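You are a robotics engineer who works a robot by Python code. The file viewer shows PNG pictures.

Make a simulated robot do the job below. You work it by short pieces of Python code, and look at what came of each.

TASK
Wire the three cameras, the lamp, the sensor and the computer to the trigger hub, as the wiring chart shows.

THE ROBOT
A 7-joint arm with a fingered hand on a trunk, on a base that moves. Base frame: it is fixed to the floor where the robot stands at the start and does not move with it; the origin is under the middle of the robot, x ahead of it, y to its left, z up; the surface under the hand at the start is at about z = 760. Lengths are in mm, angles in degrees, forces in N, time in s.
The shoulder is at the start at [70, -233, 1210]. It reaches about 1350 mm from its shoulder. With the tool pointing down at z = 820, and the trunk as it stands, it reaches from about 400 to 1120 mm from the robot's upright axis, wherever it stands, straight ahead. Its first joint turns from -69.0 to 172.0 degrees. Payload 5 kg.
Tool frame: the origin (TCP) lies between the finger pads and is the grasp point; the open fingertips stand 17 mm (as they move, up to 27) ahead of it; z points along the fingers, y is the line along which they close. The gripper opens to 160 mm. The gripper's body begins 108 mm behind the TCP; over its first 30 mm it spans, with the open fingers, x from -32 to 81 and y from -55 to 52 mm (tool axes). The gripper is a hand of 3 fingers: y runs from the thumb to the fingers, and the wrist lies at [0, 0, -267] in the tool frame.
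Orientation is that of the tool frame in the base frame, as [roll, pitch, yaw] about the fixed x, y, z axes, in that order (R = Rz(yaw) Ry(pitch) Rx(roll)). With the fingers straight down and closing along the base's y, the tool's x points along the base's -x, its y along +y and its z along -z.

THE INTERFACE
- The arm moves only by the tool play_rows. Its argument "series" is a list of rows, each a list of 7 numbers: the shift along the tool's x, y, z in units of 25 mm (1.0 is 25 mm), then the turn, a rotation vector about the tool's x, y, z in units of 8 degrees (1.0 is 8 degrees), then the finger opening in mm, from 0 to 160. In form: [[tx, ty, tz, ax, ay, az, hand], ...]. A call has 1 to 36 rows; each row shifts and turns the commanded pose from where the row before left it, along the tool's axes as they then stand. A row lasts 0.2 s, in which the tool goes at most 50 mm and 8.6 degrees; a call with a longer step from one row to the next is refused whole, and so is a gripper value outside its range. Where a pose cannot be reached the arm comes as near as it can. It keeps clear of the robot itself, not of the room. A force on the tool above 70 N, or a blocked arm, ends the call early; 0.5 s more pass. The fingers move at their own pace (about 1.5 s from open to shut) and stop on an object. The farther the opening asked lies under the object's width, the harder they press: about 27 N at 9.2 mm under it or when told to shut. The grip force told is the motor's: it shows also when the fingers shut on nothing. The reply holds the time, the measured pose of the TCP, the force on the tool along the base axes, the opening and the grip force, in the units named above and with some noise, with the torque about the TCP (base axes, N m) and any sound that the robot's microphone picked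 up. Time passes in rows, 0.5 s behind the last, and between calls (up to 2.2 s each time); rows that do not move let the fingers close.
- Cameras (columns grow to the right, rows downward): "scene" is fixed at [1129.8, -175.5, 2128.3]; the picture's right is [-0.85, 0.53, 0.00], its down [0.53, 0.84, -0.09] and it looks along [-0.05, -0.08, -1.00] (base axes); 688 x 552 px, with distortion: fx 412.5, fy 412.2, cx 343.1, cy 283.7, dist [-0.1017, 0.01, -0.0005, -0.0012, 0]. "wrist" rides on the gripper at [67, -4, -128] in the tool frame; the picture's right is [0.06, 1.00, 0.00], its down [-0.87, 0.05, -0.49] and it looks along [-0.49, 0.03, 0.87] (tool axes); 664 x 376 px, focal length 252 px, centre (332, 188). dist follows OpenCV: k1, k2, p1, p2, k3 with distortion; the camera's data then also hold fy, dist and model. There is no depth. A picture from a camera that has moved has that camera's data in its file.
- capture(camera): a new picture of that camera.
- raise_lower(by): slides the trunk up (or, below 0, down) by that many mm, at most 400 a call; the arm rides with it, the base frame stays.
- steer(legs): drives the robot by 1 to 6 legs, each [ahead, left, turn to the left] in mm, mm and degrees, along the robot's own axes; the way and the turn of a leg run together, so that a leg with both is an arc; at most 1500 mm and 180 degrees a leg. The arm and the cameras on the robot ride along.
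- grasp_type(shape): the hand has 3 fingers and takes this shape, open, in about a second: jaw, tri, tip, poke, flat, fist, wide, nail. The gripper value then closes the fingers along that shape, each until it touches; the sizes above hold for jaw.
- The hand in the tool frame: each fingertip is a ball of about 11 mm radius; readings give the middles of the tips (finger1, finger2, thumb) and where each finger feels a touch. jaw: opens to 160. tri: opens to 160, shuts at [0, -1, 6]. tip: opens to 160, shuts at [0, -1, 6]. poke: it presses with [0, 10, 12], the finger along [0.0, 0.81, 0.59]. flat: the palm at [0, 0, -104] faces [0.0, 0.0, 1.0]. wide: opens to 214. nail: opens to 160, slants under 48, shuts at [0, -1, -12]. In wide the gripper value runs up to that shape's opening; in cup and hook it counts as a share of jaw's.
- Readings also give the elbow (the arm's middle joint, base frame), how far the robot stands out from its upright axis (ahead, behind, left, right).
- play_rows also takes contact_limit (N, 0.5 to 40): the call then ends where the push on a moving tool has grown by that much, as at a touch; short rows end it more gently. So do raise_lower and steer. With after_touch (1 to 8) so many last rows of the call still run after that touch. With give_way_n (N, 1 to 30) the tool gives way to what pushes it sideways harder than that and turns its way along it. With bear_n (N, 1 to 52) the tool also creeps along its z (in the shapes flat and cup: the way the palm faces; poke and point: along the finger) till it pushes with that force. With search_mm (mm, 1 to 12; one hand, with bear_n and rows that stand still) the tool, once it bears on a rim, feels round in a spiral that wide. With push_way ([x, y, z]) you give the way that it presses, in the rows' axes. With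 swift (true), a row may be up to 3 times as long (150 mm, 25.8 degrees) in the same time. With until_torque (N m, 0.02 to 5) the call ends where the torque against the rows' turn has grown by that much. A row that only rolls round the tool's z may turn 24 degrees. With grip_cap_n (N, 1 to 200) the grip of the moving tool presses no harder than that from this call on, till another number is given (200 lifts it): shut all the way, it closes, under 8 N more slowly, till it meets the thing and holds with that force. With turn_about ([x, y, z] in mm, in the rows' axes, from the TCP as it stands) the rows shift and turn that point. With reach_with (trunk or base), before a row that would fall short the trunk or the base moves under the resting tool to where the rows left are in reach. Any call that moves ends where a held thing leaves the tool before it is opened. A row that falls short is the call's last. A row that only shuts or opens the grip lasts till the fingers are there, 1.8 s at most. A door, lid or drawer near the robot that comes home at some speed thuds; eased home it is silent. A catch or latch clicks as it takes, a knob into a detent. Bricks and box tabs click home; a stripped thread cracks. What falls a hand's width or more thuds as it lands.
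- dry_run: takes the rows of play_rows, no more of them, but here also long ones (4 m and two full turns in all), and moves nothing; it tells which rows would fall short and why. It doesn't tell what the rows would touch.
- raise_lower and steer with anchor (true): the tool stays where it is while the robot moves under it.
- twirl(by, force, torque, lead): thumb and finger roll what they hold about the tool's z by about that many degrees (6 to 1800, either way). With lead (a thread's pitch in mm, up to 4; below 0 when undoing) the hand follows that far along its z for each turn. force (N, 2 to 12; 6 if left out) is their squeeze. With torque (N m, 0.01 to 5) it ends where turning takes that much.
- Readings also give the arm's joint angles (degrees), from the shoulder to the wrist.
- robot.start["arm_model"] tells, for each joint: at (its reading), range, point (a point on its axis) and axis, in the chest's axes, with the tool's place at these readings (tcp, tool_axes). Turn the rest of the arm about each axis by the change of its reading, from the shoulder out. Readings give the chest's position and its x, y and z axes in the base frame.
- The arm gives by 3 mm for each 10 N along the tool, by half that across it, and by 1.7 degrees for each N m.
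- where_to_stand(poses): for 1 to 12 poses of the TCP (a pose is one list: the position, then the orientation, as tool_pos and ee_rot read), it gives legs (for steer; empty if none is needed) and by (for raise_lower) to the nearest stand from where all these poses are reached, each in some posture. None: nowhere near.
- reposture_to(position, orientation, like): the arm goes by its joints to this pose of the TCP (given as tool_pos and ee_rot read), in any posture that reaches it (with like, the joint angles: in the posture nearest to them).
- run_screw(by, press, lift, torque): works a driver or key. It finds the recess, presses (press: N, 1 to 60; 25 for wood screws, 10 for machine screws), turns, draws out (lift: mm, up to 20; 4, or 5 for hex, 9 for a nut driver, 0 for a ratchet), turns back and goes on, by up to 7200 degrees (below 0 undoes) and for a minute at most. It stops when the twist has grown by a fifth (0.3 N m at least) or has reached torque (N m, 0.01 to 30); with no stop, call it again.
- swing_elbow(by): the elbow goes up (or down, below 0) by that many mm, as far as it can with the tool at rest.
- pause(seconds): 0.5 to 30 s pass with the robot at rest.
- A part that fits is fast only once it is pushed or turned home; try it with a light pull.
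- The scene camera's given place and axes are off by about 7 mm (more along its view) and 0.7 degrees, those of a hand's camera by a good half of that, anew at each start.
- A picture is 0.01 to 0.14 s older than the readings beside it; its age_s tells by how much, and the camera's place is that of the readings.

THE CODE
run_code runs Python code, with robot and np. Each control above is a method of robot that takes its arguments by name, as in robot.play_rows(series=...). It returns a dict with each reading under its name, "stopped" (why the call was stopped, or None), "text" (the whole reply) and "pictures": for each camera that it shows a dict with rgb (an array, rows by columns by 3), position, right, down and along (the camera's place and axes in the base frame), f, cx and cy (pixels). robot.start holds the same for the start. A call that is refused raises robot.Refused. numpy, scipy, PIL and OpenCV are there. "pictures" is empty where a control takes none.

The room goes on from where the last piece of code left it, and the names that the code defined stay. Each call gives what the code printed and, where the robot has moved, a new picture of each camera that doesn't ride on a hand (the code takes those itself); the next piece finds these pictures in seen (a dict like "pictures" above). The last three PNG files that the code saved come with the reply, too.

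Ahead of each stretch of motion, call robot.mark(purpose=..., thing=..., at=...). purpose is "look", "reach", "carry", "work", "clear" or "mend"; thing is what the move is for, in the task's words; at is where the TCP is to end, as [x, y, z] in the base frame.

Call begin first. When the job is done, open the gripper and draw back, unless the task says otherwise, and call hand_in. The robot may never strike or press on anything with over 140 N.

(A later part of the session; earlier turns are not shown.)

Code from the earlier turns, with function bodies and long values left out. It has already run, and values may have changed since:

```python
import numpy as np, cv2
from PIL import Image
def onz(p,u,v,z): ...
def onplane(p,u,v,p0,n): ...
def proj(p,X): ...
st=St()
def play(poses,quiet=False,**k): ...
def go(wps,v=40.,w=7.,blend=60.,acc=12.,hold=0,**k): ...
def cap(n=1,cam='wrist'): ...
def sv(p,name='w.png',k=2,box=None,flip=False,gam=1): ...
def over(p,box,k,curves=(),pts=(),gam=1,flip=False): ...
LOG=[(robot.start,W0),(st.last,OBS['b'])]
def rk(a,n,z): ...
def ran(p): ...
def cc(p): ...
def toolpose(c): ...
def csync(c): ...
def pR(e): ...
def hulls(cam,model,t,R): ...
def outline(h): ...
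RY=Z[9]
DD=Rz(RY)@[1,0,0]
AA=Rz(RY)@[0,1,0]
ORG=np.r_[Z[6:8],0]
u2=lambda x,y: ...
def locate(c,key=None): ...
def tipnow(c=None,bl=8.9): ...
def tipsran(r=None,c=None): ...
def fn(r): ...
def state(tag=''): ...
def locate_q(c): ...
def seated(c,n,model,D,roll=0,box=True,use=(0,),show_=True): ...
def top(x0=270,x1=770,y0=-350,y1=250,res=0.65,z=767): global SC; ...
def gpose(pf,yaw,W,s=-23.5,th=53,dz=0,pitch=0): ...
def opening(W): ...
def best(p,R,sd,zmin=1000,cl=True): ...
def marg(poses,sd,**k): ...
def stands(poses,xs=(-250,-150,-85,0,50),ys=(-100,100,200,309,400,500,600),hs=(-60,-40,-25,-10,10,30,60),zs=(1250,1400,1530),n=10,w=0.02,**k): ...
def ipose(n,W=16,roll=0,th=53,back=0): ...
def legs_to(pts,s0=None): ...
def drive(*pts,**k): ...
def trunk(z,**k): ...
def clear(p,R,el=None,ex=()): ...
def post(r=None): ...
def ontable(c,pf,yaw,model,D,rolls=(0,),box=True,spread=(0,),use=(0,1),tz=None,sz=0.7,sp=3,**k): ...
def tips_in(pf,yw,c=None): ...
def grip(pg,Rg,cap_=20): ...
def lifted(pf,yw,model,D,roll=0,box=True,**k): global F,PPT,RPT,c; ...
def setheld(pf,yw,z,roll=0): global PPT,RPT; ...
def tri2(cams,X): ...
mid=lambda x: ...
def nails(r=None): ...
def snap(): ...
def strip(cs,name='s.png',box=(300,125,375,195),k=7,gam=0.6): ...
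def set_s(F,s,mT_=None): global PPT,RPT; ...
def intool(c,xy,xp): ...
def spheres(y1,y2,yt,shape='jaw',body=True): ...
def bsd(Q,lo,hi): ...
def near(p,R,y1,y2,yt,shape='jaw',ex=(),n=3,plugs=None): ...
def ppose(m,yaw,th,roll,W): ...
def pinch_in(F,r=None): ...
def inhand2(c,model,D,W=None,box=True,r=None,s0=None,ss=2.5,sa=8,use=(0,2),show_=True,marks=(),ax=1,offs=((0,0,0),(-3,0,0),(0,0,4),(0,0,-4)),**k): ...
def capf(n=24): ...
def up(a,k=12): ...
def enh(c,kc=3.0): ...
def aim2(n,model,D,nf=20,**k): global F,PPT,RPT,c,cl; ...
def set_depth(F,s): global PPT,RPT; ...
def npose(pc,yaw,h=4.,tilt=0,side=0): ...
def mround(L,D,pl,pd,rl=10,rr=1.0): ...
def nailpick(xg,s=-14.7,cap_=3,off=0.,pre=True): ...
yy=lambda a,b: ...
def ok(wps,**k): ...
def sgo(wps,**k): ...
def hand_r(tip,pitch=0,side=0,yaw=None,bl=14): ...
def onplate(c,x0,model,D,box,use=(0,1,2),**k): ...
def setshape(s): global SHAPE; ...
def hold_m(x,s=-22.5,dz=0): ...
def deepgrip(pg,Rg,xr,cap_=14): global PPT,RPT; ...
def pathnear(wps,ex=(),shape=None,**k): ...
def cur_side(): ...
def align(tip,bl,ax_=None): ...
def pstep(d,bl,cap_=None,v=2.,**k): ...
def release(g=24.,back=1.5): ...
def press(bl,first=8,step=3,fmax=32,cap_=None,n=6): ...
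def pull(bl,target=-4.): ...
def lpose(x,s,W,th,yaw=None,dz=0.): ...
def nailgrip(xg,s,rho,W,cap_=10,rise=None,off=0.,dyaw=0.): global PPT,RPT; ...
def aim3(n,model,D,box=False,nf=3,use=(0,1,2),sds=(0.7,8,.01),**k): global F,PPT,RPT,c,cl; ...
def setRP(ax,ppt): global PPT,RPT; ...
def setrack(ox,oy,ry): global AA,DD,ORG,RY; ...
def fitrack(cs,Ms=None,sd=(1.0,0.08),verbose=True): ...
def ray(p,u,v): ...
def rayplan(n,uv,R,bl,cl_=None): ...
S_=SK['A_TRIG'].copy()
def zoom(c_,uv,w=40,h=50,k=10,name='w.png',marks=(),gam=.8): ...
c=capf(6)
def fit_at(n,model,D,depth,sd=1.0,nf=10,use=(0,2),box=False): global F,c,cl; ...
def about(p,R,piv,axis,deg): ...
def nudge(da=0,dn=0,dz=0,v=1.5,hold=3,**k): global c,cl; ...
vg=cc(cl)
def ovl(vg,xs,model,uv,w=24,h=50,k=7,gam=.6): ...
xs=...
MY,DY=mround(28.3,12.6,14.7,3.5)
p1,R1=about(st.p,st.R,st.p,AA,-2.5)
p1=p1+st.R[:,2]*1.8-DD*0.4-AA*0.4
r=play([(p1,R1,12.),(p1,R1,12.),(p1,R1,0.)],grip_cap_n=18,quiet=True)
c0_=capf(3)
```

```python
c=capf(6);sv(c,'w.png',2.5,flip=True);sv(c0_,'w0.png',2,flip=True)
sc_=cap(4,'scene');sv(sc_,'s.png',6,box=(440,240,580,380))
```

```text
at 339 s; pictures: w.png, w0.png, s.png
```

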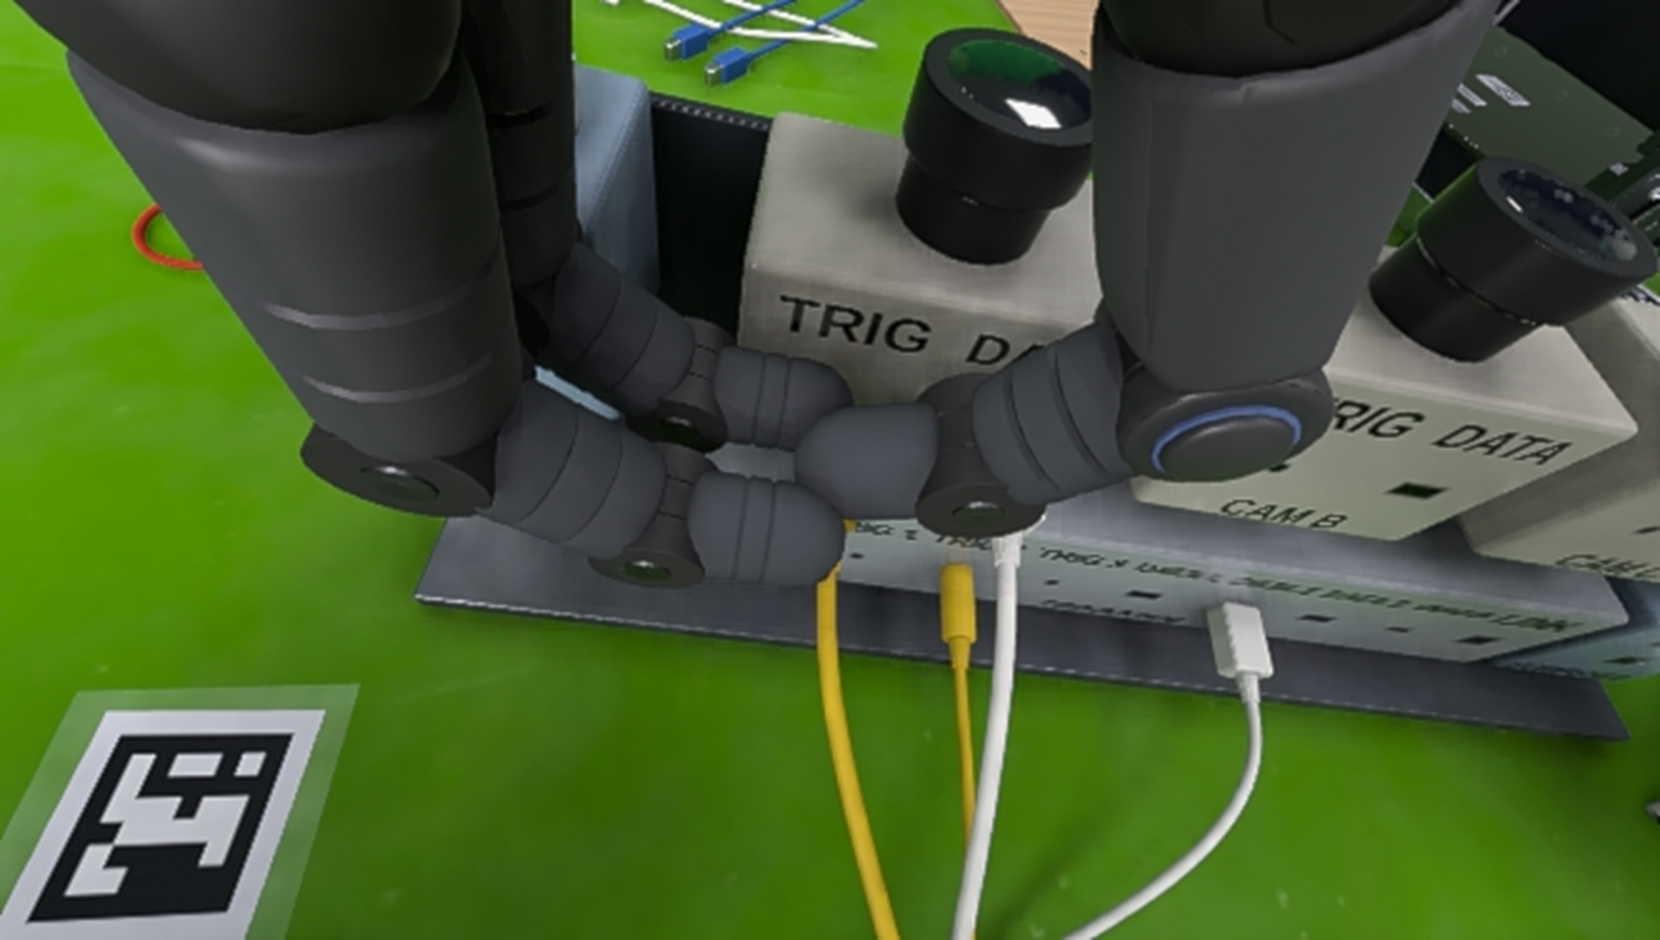

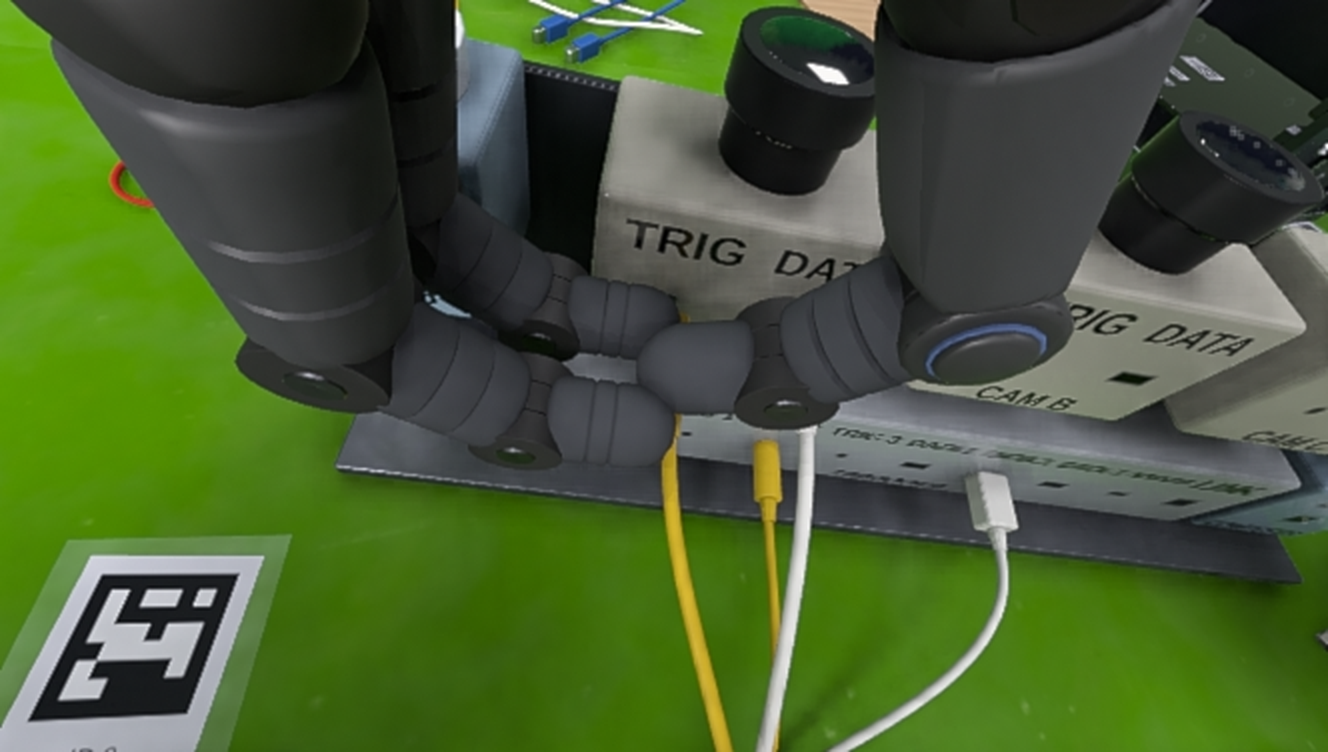

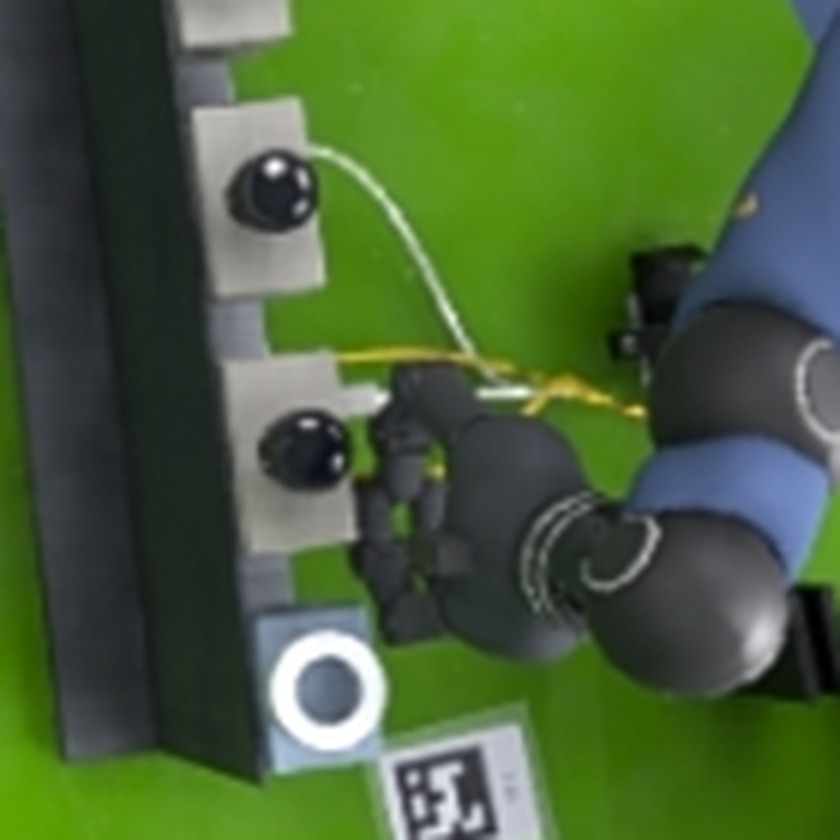

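```python
robot.mark(purpose='mend',thing='yellow plug in CAM A TRIG',at=[float(v) for v in st.p-DD*5+[0,0,2]])
r=go([(st.p-DD*2+[0,0,2.5],None,6.),(st.p-DD*5+[0,0,2],None,16.)],v=2.5,acc=2.5,hold=2,quiet=True);print(fn(r),r['fingertips'],r.get('touch'))
c=capf(4);cl=locate(c);vg=cc(cl);pT,RT=toolpose(cl);print(ran(pT),st.last['time_s'])
xs=[np.r_[S_+[0,0,dz_]-pR([RY+2,pi_,0])@[14.7-d_,0,0],RY+2,pi_,0] for pi_,d_,dz_ in((0,7.4,0),(-6,7.4,0),(-12,7.4,0),(-20,7.4,0))]
Image.fromarray(ovl(vg,xs,MY,(330,200))).save('f.png')
```

```text
[ 0.01  0.44 -0.04] [[14.8, 17.6, -12.3], [-15.0, 19.4, -11.7], [-0.1, -19.5, -13.3]] None
sockets ['B_DATA', 'H_T1', 'H_T3', 'H_D1', 'H_D3', 'H_SENS', 'H_LINK'] shift [ 0.09  0.44 -0.02 -0.02 -0.05  0.02] res 0.1710490478178599
[148.07  34.32 906.43] 340.5
at 341 s; pictures: scene, f.png
```

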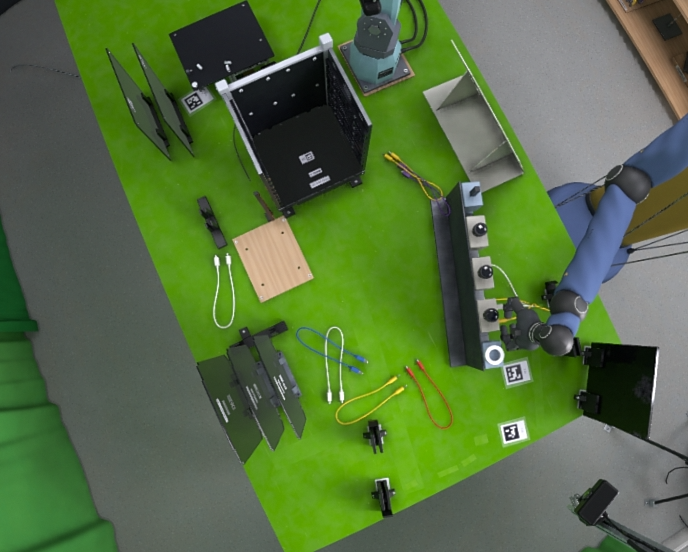

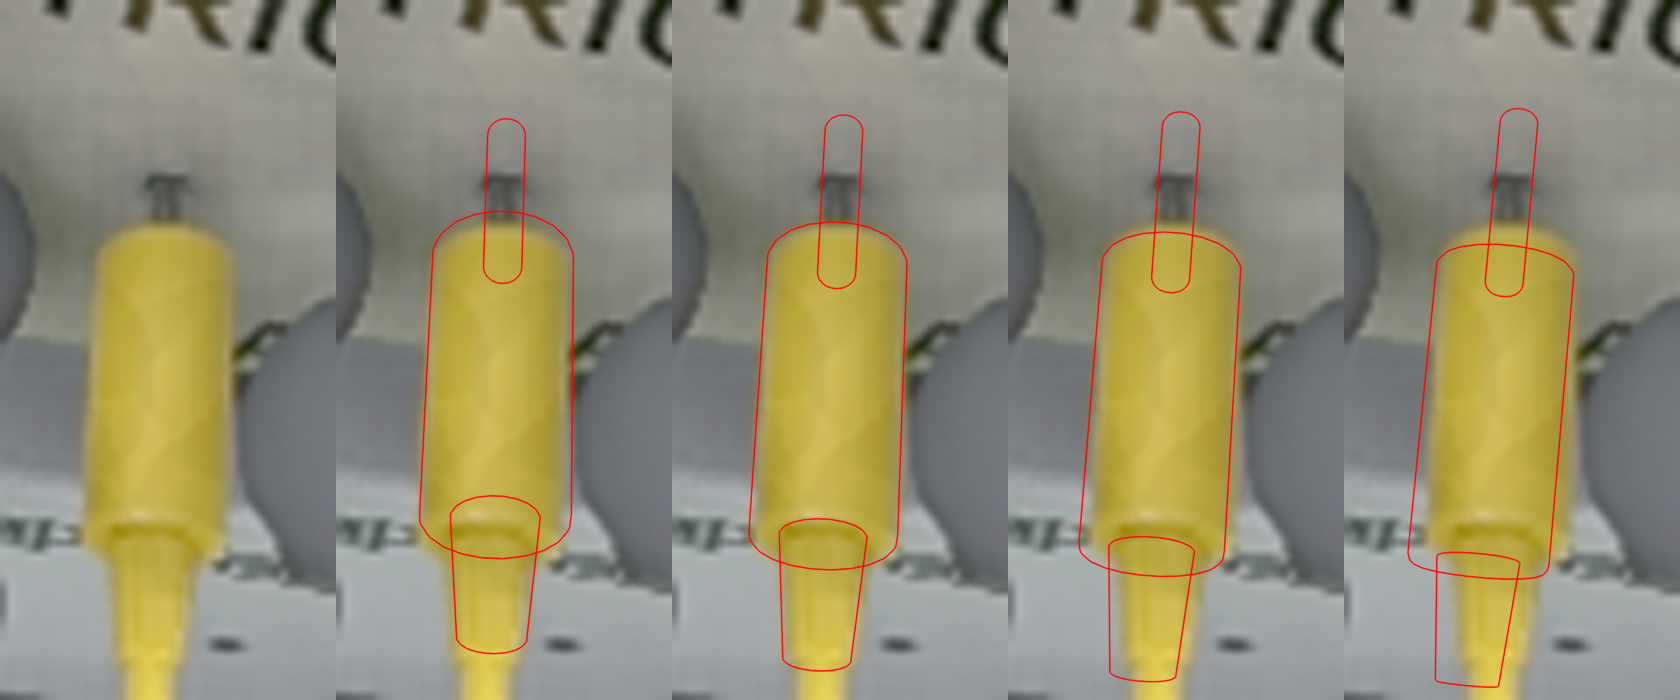

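```python
csync(cl)
x=np.r_[S_-pR([RY+1,-5,0])@[7.3,0,0],RY+1,-5,0]
Rv=pR([RY+1.0,-3,-15])@np.diag([-1,1,-1.])
pg=x[:3]+pR(x[3:])@[-26.5,0,0]-Rv@[0,-1.2,-5.0]
print(ran(pg),near(pg,Rv,17,17,-19.5,'nail',n=3,plugs=['A_DATA']),near(pg+DD*7.3+[0,0,2],Rv,11,12,-14.5,'nail',n=3,plugs=['A_DATA']))
if ok([(pg,Rv,13.),(pg+DD*14,Rv,None)]):
    r=go([(pg,Rv,13.)],v=3,w=2.5,acc=3,hold=2,quiet=True);print(fn(r),r['fingertips'],r.get('touch'),r['joint angles'])
    c=capf(4);cl=locate(c);vg=cc(cl);pT,RT=toolpose(cl);print(ran(pT),RT.T@(x[:3]+pR(x[3:])@[-26.5,0,0]-pT))
    xs=[np.r_[S_+[0,0,dz_]-pR([RY+1,pi_,0])@[14.7-d_,0,0],RY+1,pi_,0] for pi_,d_,dz_ in((0,7.4,0),(-5,7.4,0),(-10,7.4,0))]
    Image.fromarray(ovl(vg,xs,MY,(330,200),w=28)).save('f.png')
```

```text
[146.51  33.39 898.41] [(3.0, 'A_DATA', 'th0.5'), (8.7, 'tops', 'f21.0'), (20.5, 'lens240', 'f21.75')] [(1.3, 'tops', 'f21.0'), (4.7, 'A_DATA', 'th0.75'), (13.3, 'lens240', 'f22.0')]
3 clear (34, 'lens124') | every row is in reach
[ 0.25 -0.25 -0.16] [[14.9, 17.2, -12.1], [-15.3, 16.1, -12.1], [-0.7, -18.2, -12.8]] None [34.1, -3.9, -26.2, 70.0, -2.3, -111.8, -38.7]
sockets ['B_DATA', 'C_TRIG', 'H_T1', 'H_D1', 'H_D3', 'H_SENS', 'H_LINK', 'PC'] shift [ 1.35 -0.15 -0.62 -0.01 -0.07 -0.  ] res 0.5676934090335521
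[146.45  33.3  899.  ] [ 0.12 -0.98 -4.45]
at 342 s; pictures: scene, f.png
```

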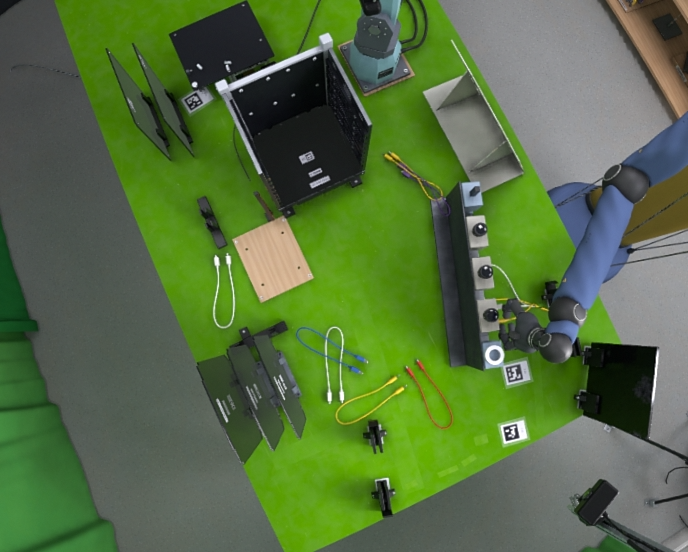

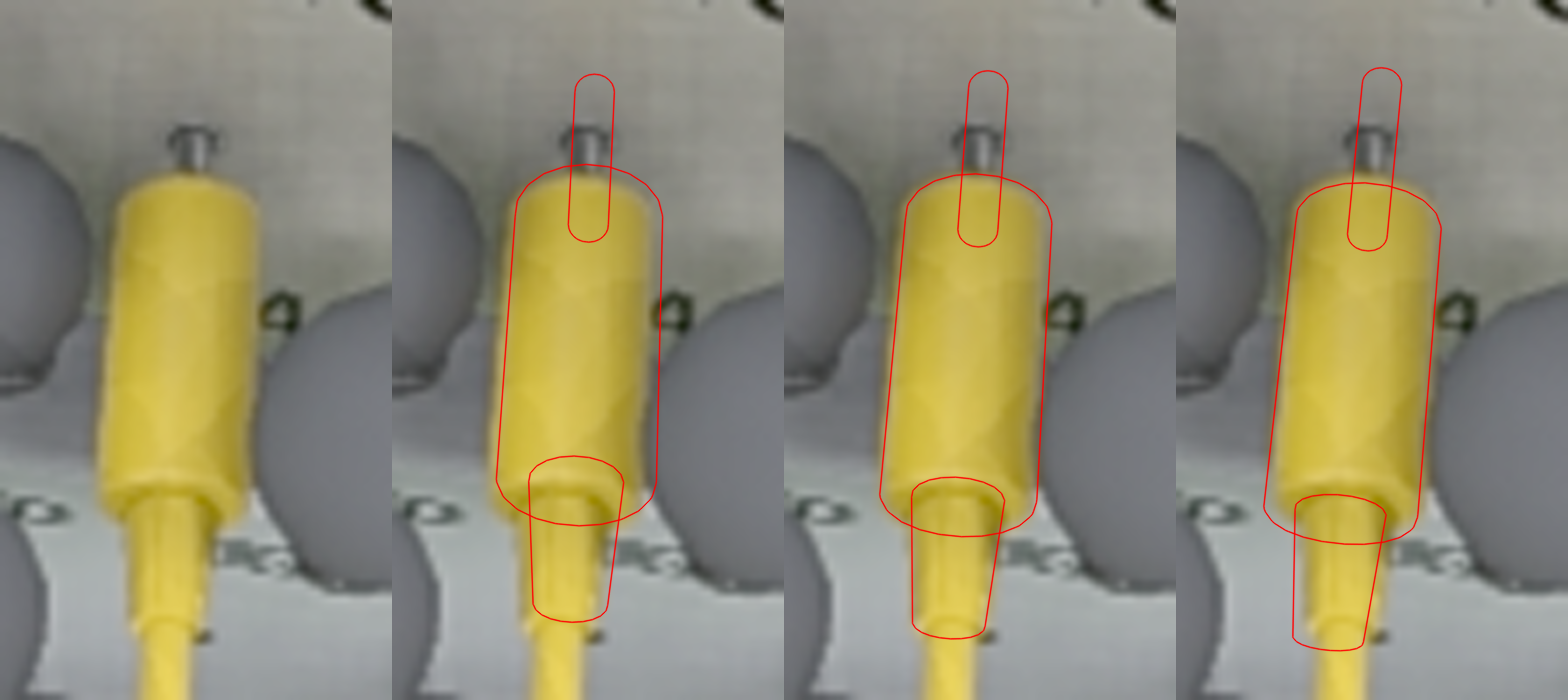

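```python
p1=st.p+st.R[:,2]*0.9-DD*0.7
r=play([(p1,st.R,13.),(p1,st.R,0.)],grip_cap_n=9,quiet=True);print(fn(r),r['fingertips'],r.get('touch'),r['finger_force'])
c=capf(3);zoom(c,(328,205),w=36,h=55,k=8,gam=.6)
```

```text
[0.49 1.03 0.6 ] [[15.5, 9.3, -12.2], [-15.1, 11.7, -11.4], [0.1, -14.4, -12.8]] [[9.7, 1.3, -2.1], [-13.6, 3.9, -5.8], [-2.3, -7.6, -3.6]] 7.0
at 343 s; pictures: scene, w.png
```

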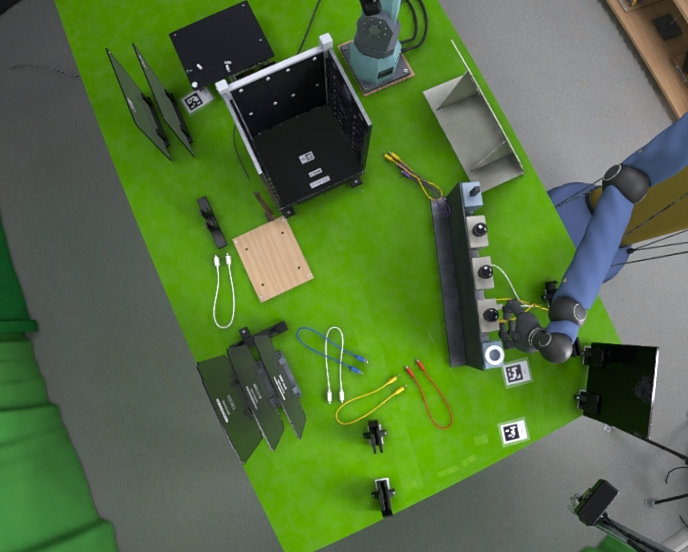

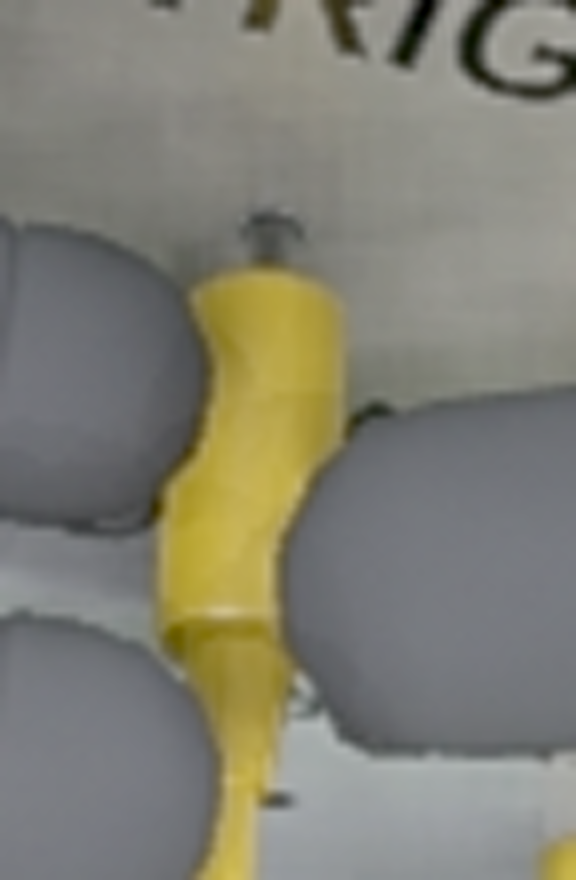

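```python
p1,R1=about(st.p,st.R,S_,AA,2.)
r=go([(p1+[0,0,1.0]+DD*1.5,R1,None),(p1+[0,0,1.3]+DD*6,R1,None)],v=2,w=1,acc=2,blend=1,hold=2,grip_cap_n=18,quiet=True)
c=capf(3);cl=locate_q(c);print(fn(r),r['fingertips'],r.get('touch'),r['finger_force'],ran(toolpose(cl)[0]),r.get('heard'))
zoom(c,(328,205),w=36,h=55,k=8,gam=.6)
```

```text
[-0.93  5.48  0.53] [[13.9, 2.2, -16.2], [-14.8, 12.4, -9.2], [0.2, -13.4, -13.3]] [None, [-8.9, 5.1, -2.6], [-8.0, -4.6, -0.9]] 17.8 [146.25  29.74 900.4 ] None
at 345 s; pictures: scene, w.png
```

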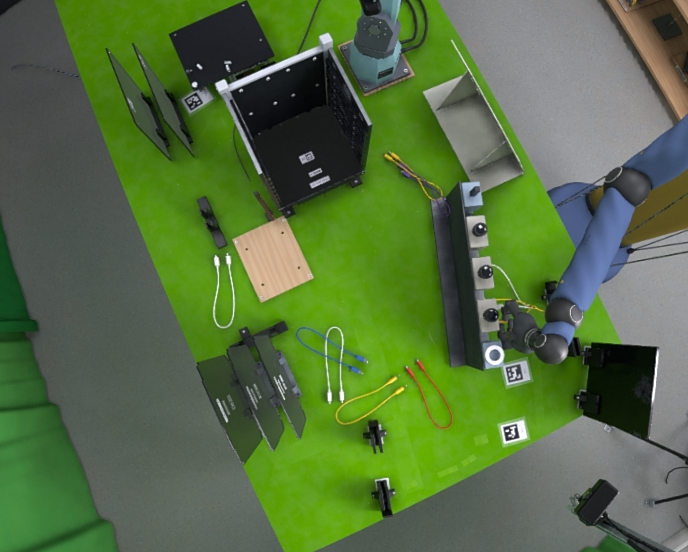

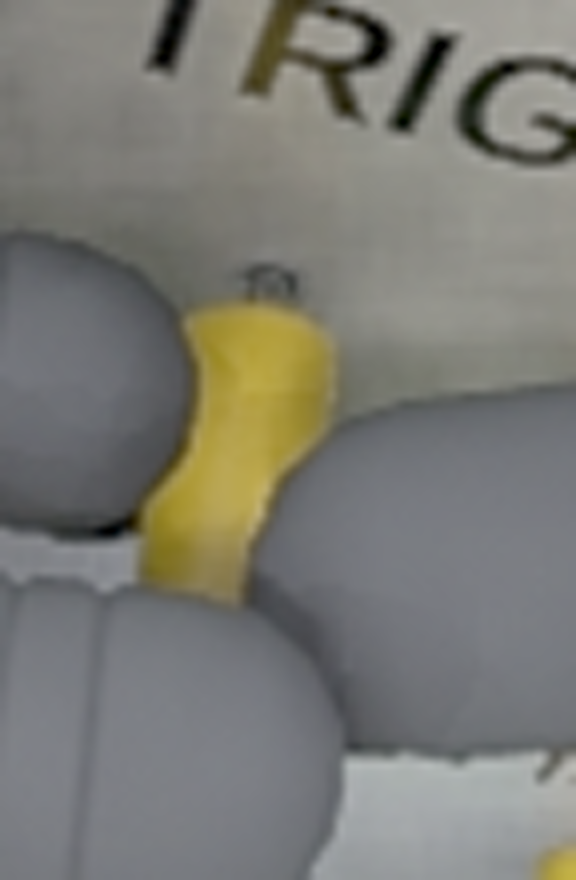

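```python
c0_=c
nudge(da=-0.8,dn=5.5,dz=0,v=3,hold=2)
print(st.last['fingertips'],tipsran(c=cl)[1])
Image.fromarray(np.hstack([zoom(x,(328,205),w=36,h=55,k=8,name=None,gam=.6) for x in (c0_,c)])).save('w.png')
```

```text
t 345.5 F [ 0.5 10.6  0.8] gf 17.6 tcp [146.2  26.4 899.1] cmd [145.5  22.8 900. ] [[9.4, 0.1, -8.0], [-11.7, 5.0, -3.8], [-5.1, -5.3, -1.9]] None
[[15.9, 2.1, -17.0], [-15.5, 13.0, -11.3], [0.2, -13.4, -13.3]] [161.99  11.26 906.8 ]
at 346 s; pictures: scene, w.png
```

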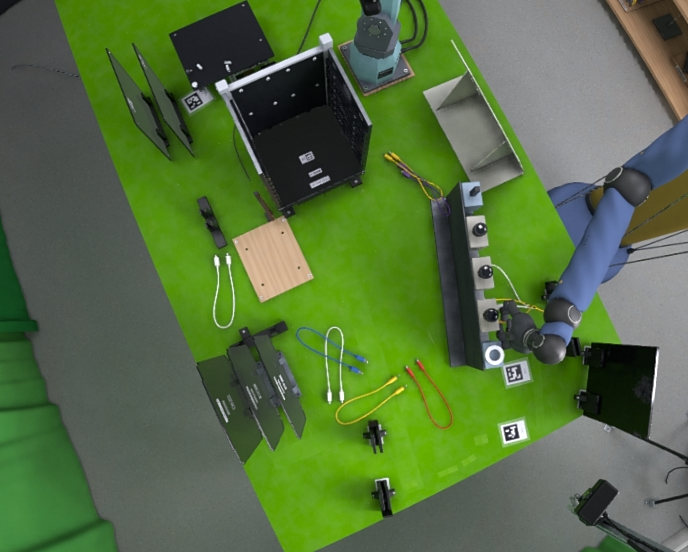

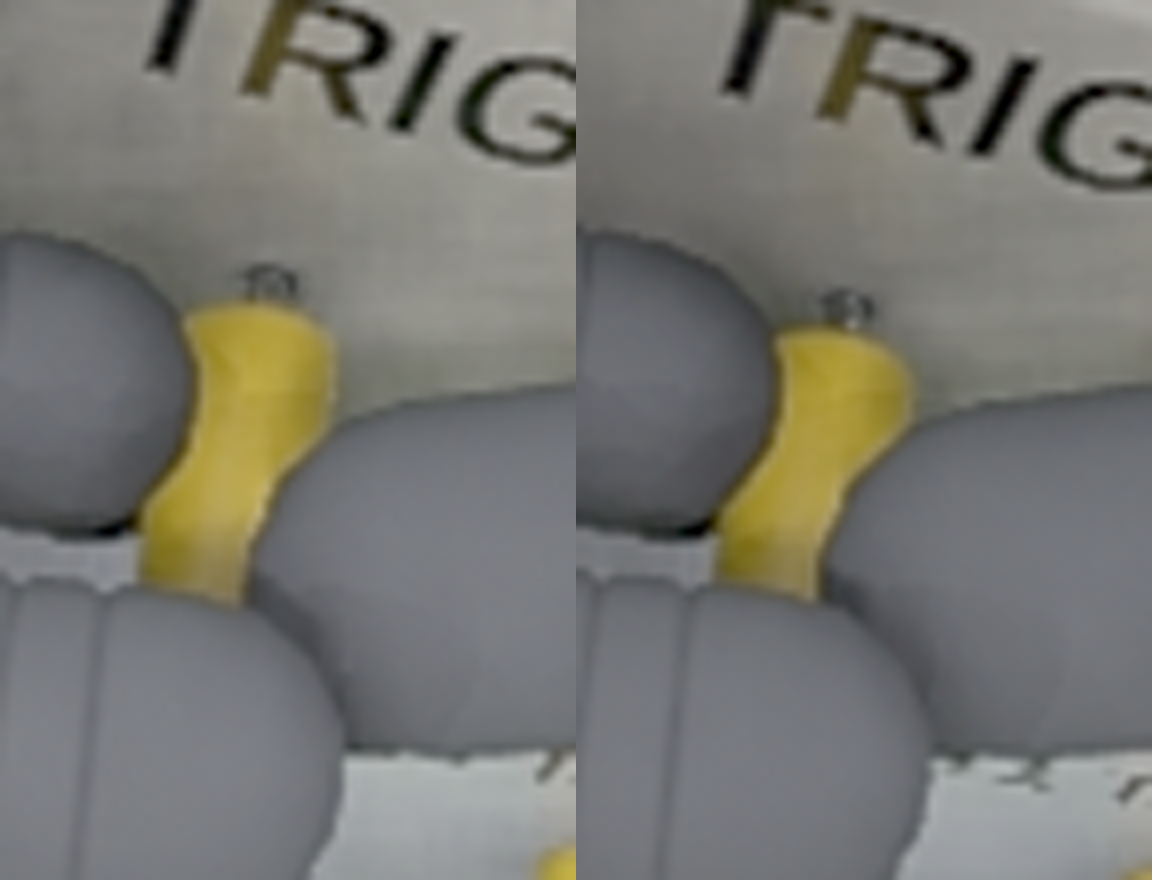

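```python
robot.mark(purpose='mend',thing='yellow plug in CAM A TRIG: get the nail behind it',at=[float(v) for v in rk(147,57,900)])
p_=st.p-DD*4.5
r=go([(p_,None,None)],v=4,acc=4,quiet=True)
r=play([(p_,st.R,12.)],quiet=True);print(fn(r),r['fingertips'],r.get('touch'))
c=capf(3);cl=locate(c);csync(cl);print(ran(st.p))
x=np.r_[S_-pR([RY,-4,0])@[5.7,0,0],RY,-4,0]
Rv=pR([RY,-2,-12])@np.diag([-1,1,-1.])
pg=x[:3]+pR(x[3:])@[-28.3-7.5,0,0]-Rv@[-15,0.3,-4.0]
print(ran(pg),near(pg,Rv,17,17,-19.5,'nail',n=3,plugs=['A_DATA']))
r=sgo([(pg,Rv,12.)],v=8,w=2.5,acc=4,hold=1,quiet=True);print(fn(r),r['fingertips'],r.get('touch'))
c=capf(4);cl=locate(c);vg=cc(cl);pT,RT=toolpose(cl);print(ran(pT))
xs=[np.r_[S_-pR([RY+y_,pi_,0])@[d_,0,0],RY+y_,pi_,0] for y_,pi_,d_ in((0,-2,5.5),(0,-5,5.5),(-2,-5,4.5))]
Image.fromarray(ovl(vg,xs,MY,(330,222),w=28)).save('f.png')
```

```text
[ 0.95 -0.28  0.22] [[15.2, 17.4, -12.5], [-15.2, 16.6, -11.5], [-0.7, -17.8, -12.6]] None
sockets ['B_DATA', 'C_TRIG', 'H_T1', 'H_T3', 'H_D1', 'H_D3', 'H_SENS', 'H_LINK'] shift [-0.08  0.25 -0.85 -0.02 -0.04  0.06] res 0.6596817649961509
[145.34  27.33 899.95]
[146.1   56.26 899.22] [(11.9, 'A_DATA', 'th0.5'), (30.6, 'tops', 'f21.0'), (41.5, 'lens240', 'f22.0')]
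5 clear (38, 'lens124') | every row is in reach
[-0.09 -0.04 -0.1 ] [[15.2, 17.4, -12.5], [-15.2, 16.6, -11.5], [-0.7, -17.8, -12.6]] None
sockets ['C_TRIG', 'H_LAMP', 'H_D3', 'H_SENS', 'H_LINK'] shift [ 0.25 -0.29 -0.26 -0.02  0.06  0.01] res 0.12817822542965374
[146.41  55.99 899.  ]
at 349 s; pictures: scene, f.png
```

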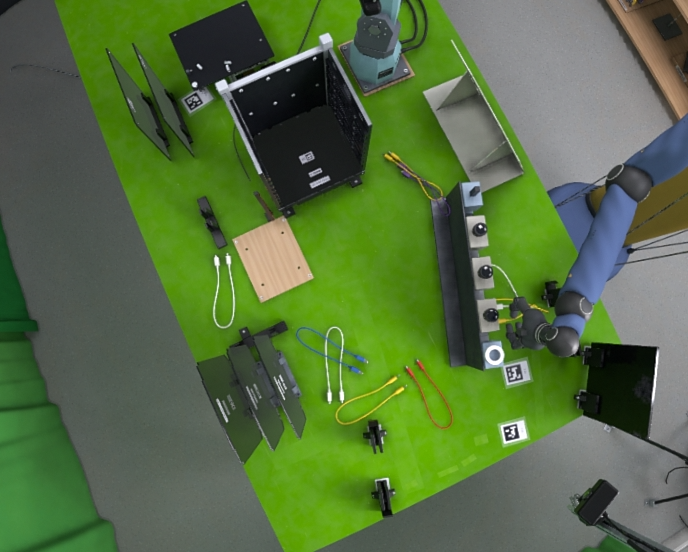

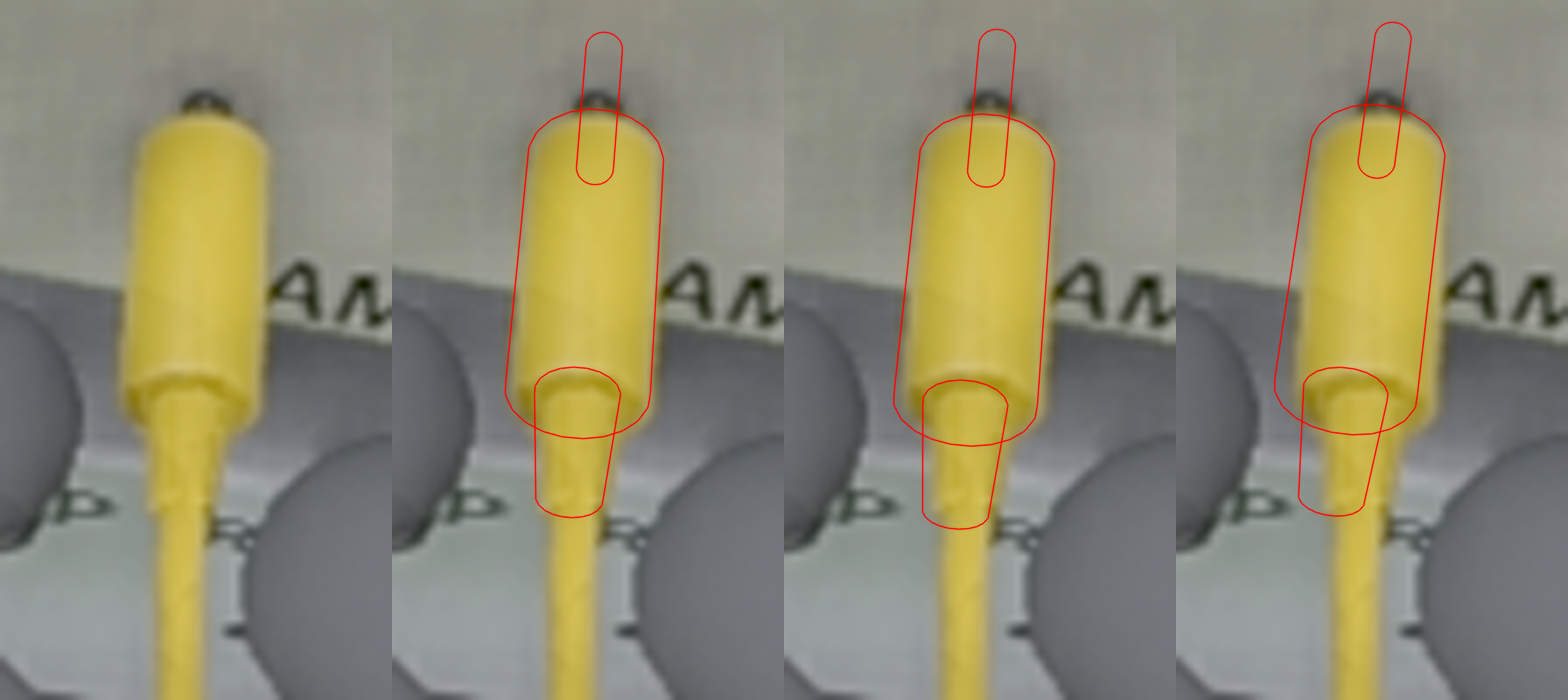

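```python
x=np.r_[S_-pR([RY+1.2,-3,0])@[5.8,0,0],RY+1.2,-3,0]
q=RT.T@(x[:3]+pR(x[3:])@[-32,0,0]-pT);print(q)
p1=st.p+st.R@[0,q[1]-0.6,q[2]+4.3]
robot.mark(purpose='work',thing='yellow plug in CAM A TRIG: press home',at=[float(v) for v in p1+DD*9])
r=play([(p1,st.R,12.),(p1,st.R,3.)],grip_cap_n=20,quiet=True);print(fn(r),r['fingertips'],r.get('touch'),r['finger_force'])
c0_=capf(3)
nudge(dn=7,dz=0.5,v=2.5,hold=2);print(st.last['fingertips'])
Image.fromarray(np.hstack([zoom(x_,(328,222),w=36,h=55,k=8,name=None,gam=.6) for x_ in (c0_,c)])).save('w.png')
```

```text
[-18.43  -1.07  -4.75]
[ 0.45 -0.22  0.  ] [[15.3, 5.2, -11.0], [-14.6, 10.9, -11.3], [-0.7, -9.2, -11.6]] [None, [-21.5, 5.0, -1.5], None] 4.1
t 352.3 F [ 2.3  9.5 -0.1] gf 19.8 tcp [145.1  52.4 899.6] cmd [144.6  49.3 900.5] [None, [-19.4, 2.8, -4.0], None] None
[[14.8, 0.4, -12.7], [-14.4, 9.7, -11.6], [0.0, -4.9, -14.2]]
at 352 s; pictures: scene, w.png
```

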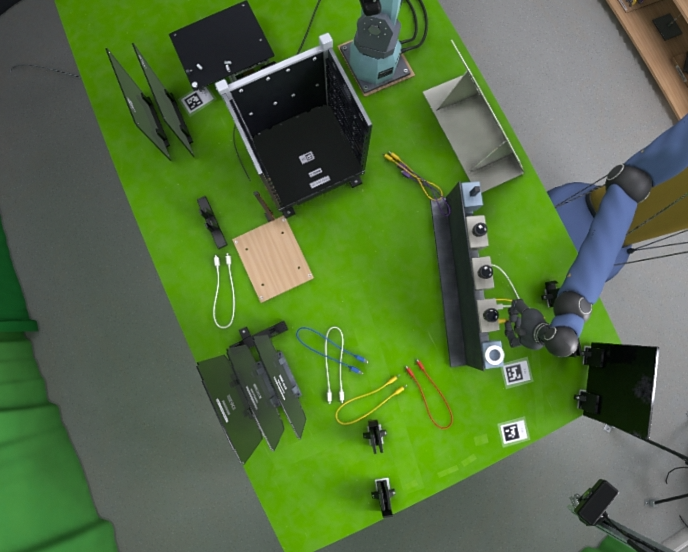

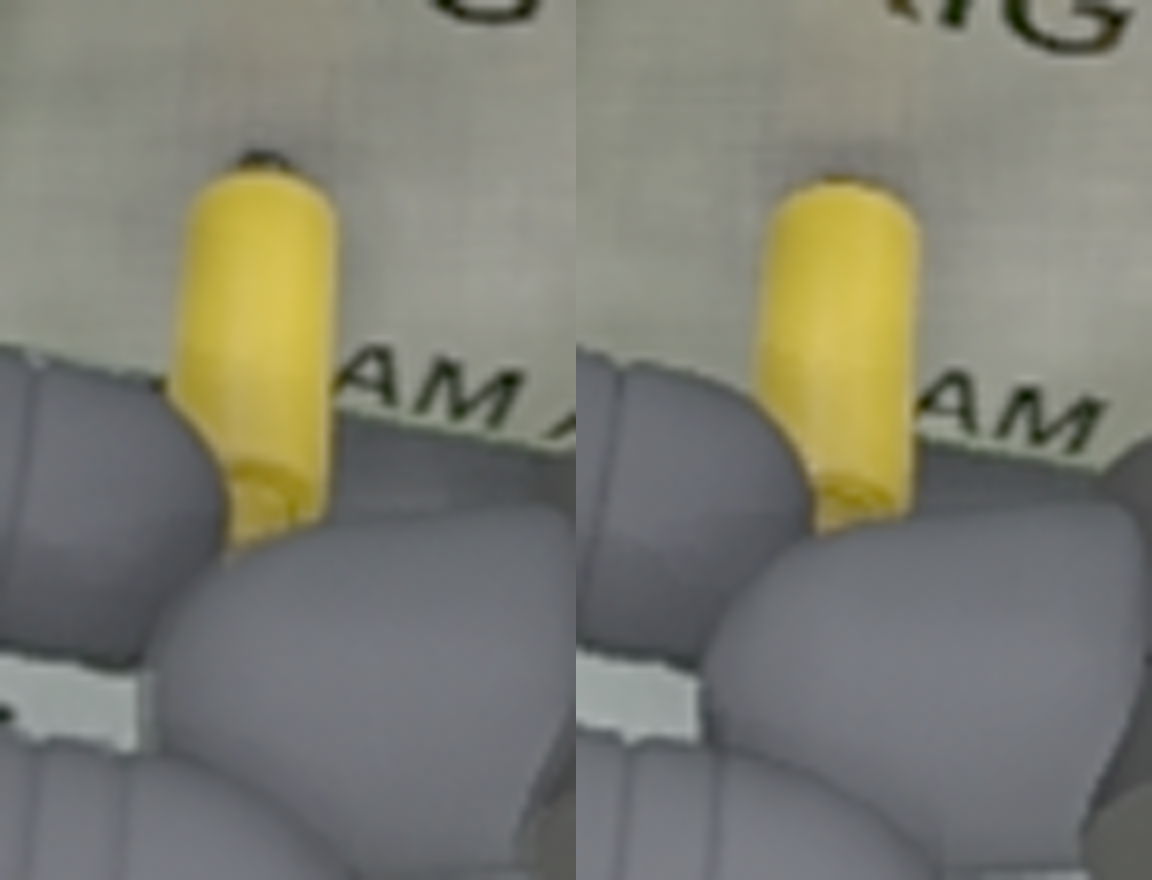

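```python
cs=[c]
for d_ in (4,2.5,2):
    cs.append(nudge(da=0.2,dn=d_,dz=0.2,v=3,hold=2));print(st.last['fingertips'])
    if st.last.get('heard') or fn(st.last)[1]>17: break
Image.fromarray(np.hstack([zoom(x_,(328,222),w=26,h=55,k=7,name=None,gam=.6) for x_ in cs])).save('w.png')
```

```text
t 353.2 F [ 2.3  8.7 -0.1] gf 20.3 tcp [146.   48.3 900.2] cmd [144.8  45.3 900.7] [None, [-18.8, 3.2, -3.4], None] snap
[[14.8, 0.4, -12.7], [-14.4, 9.7, -11.6], [0.0, -4.9, -14.2]]
at 353 s; pictures: scene, w.png
```

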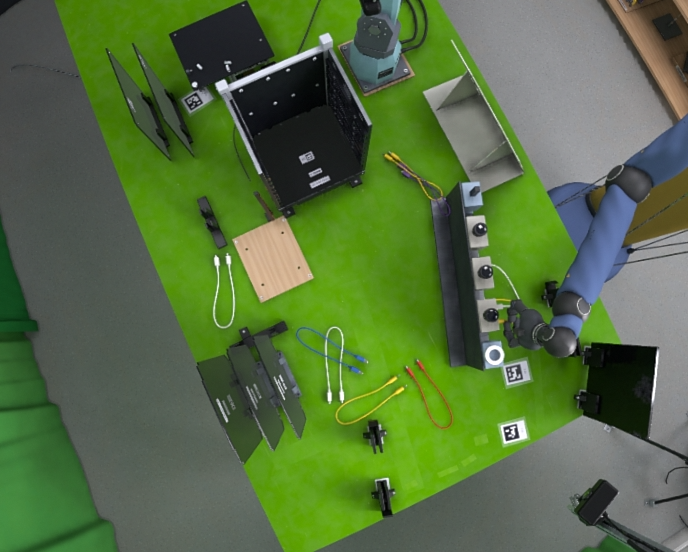

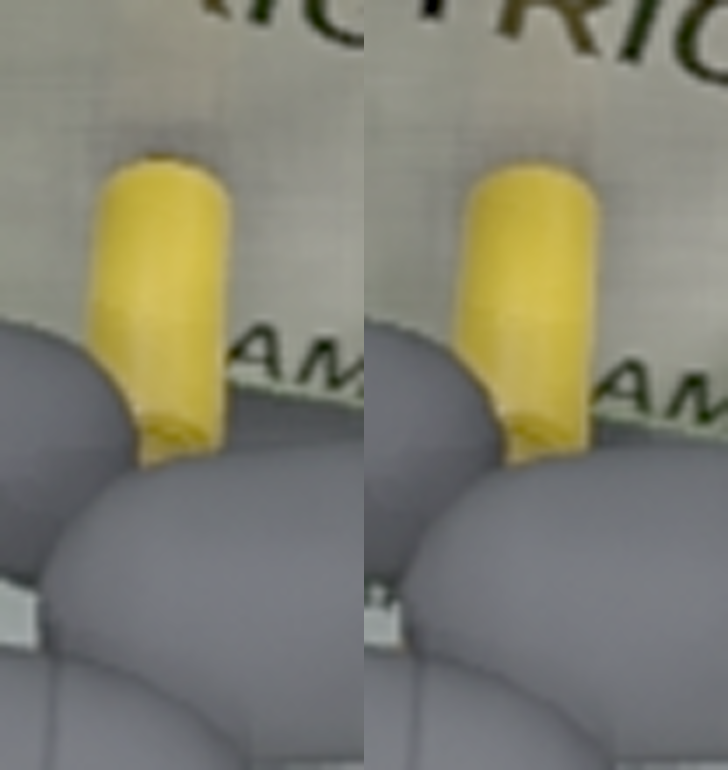

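```python
for r_,_ in LOG:
    f_=fn(r_)
    if abs(f_[1])>4 or r_.get('heard'): print(r_['time_s'],f_.round(1),r_.get('heard'),r_['finger_force'],r_['shape'],ran(r_['tool_pos']).round(0))
print(st.last['text'])
sv(c,'w.png',2.5,flip=True)
```

```text
87.0 [-3.2 11.3  1. ] None 20.5 jaw [ 84.  36. 898.]
88.2 [-3.7 18.7  3. ] None 20.1 jaw [ 85.  33. 897.]
179.8 [-0.3  0.4  0.4] thud 3.0 nail [-586. -160.  881.]
time_s: 353.2
tool_pos: [698.2, 88.3, 900.0]
ee_rot: [-167.9, 1.9, 154.2]
wrist_force: [-6.1, 6.4, -0.5]
mean force: [-6.8, 5.95, -0.11]
moment: [-0.01, -0.01, 0.17]
width: 0.0
finger_force: 20.3
shape: nail
fingertips: [[14.8, 0.4, -12.7], [-14.4, 9.7, -11.6], [0.0, -4.9, -14.2]]
touch: [-, [-18.8, 3.2, -3.4], -]
joint angles: [31.9, -4.6, -23.7, 73.2, -2.4, -111.9, -39.7]
elbow: [241.5, -68.4, 1075.5]
joints allow a turn about the tool's z of: [240.0, -160.0]
trunk travel left (down, up): [-921.0, 19.0]
robot x, y, heading: [-151.3, 103.6, -0.1]
stands out: [923.0, 280.0, 280.0, 309.0]
chest position: [-142.3, 101.6, 1530.8]
chest axes: [[1.0, -0.0012, -0.004], [0.0012, 1.0, 0.001], [0.004, -0.001, 1.0]]
heard: snap
at 353 s; pictures: w.png
```

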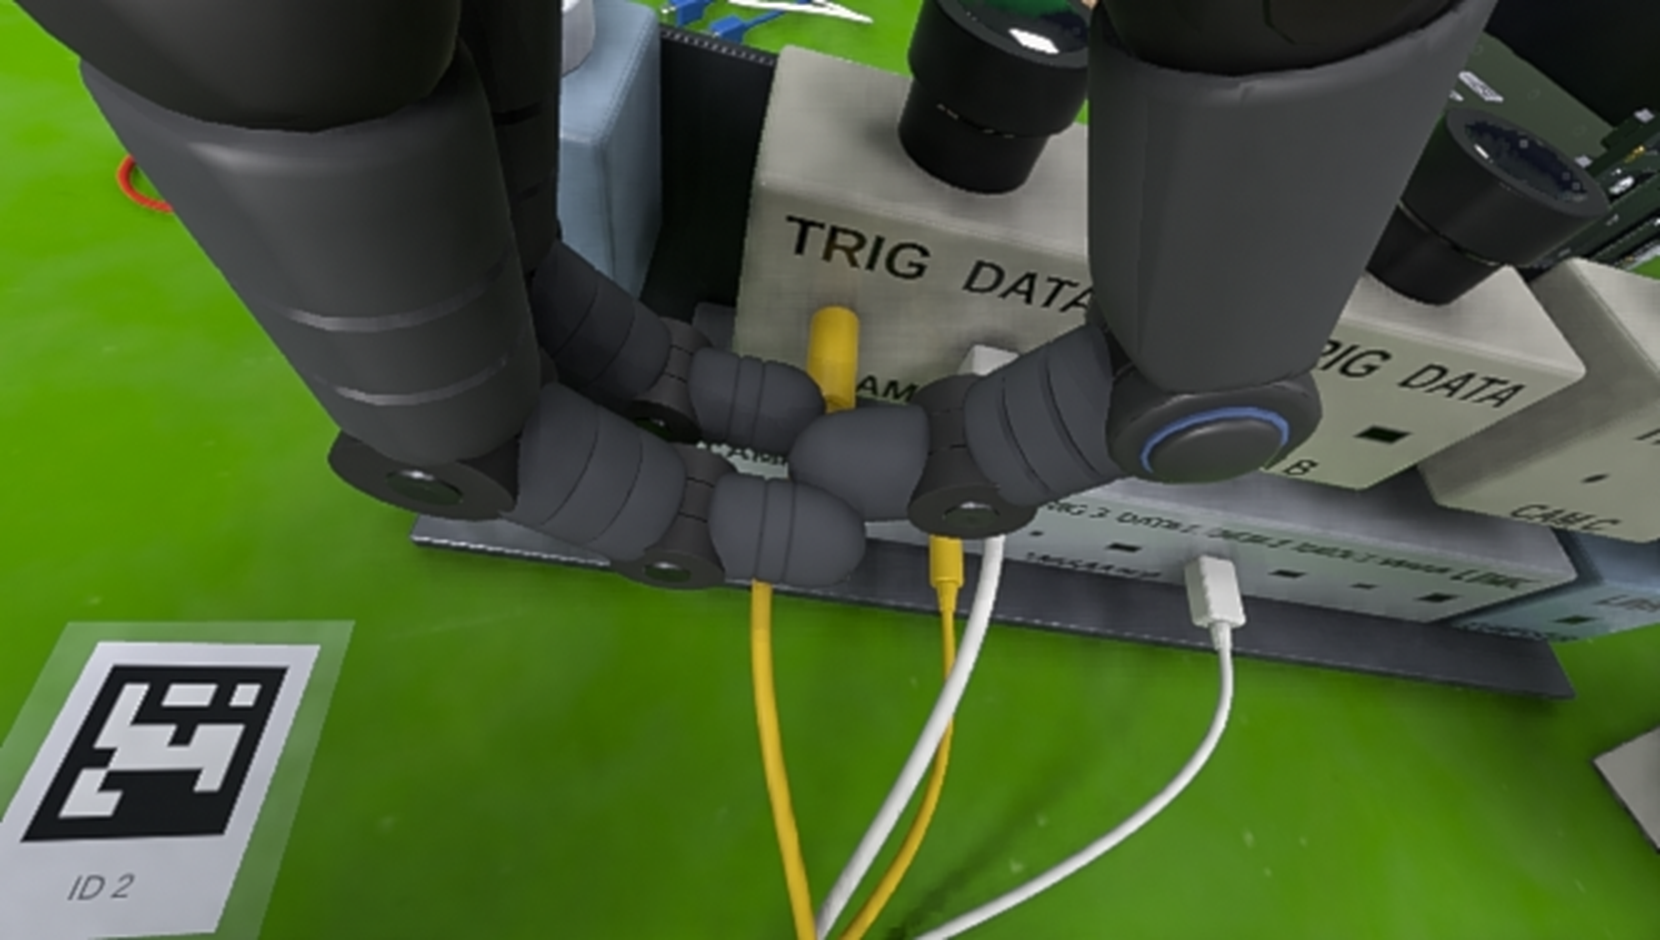

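```python
cl=locate(c);vg=cc(cl)
def fl(X,Y,k=2.5): return 664-X/k-.5,376-Y/k-.5
for X,Y in((785,45),(757,182),(660,28),(780,55),(660,40),(778,66)): print(X,Y,ran(onz(vg,*fl(X,Y),936)).round(1))
print(ran(onplane(vg,*fl(757,182),ORG,DD)))
sv(c,'w.png',10,box=(340,335,415,376),flip=True,gam=.5)
sc_=cap(6,'scene')
im=sc_['rgb'].copy()
ln=[proj(sc_,[rk(280,n_,z_),rk(-280,n_,z_)]) for n_,z_ in((-64,773),(-64,936),(0,936),(-120,773))]
Image.fromarray(over(sc_,(425,290,515,380),10,ln,gam=.5)).save('s.png')
```

```text
sockets ['B_DATA', 'C_TRIG', 'H_T3', 'H_D1', 'H_D3', 'H_SENS', 'H_LINK', 'PC'] shift [ 1.48 -0.01  0.47  0.02 -0.07 -0.05] res 0.35055735363877005
785 45 [172.3 -68.3 936. ]
757 182 [172.5  -7.9 936. ]
660 28 [204.1 -60.2 936. ]
780 55 [173.1 -62.6 936. ]
660 40 [203.  -54.6 936. ]
778 66 [173. -57. 936.]
[172.23   0.   941.6 ]
at 353 s; pictures: w.png, s.png
```

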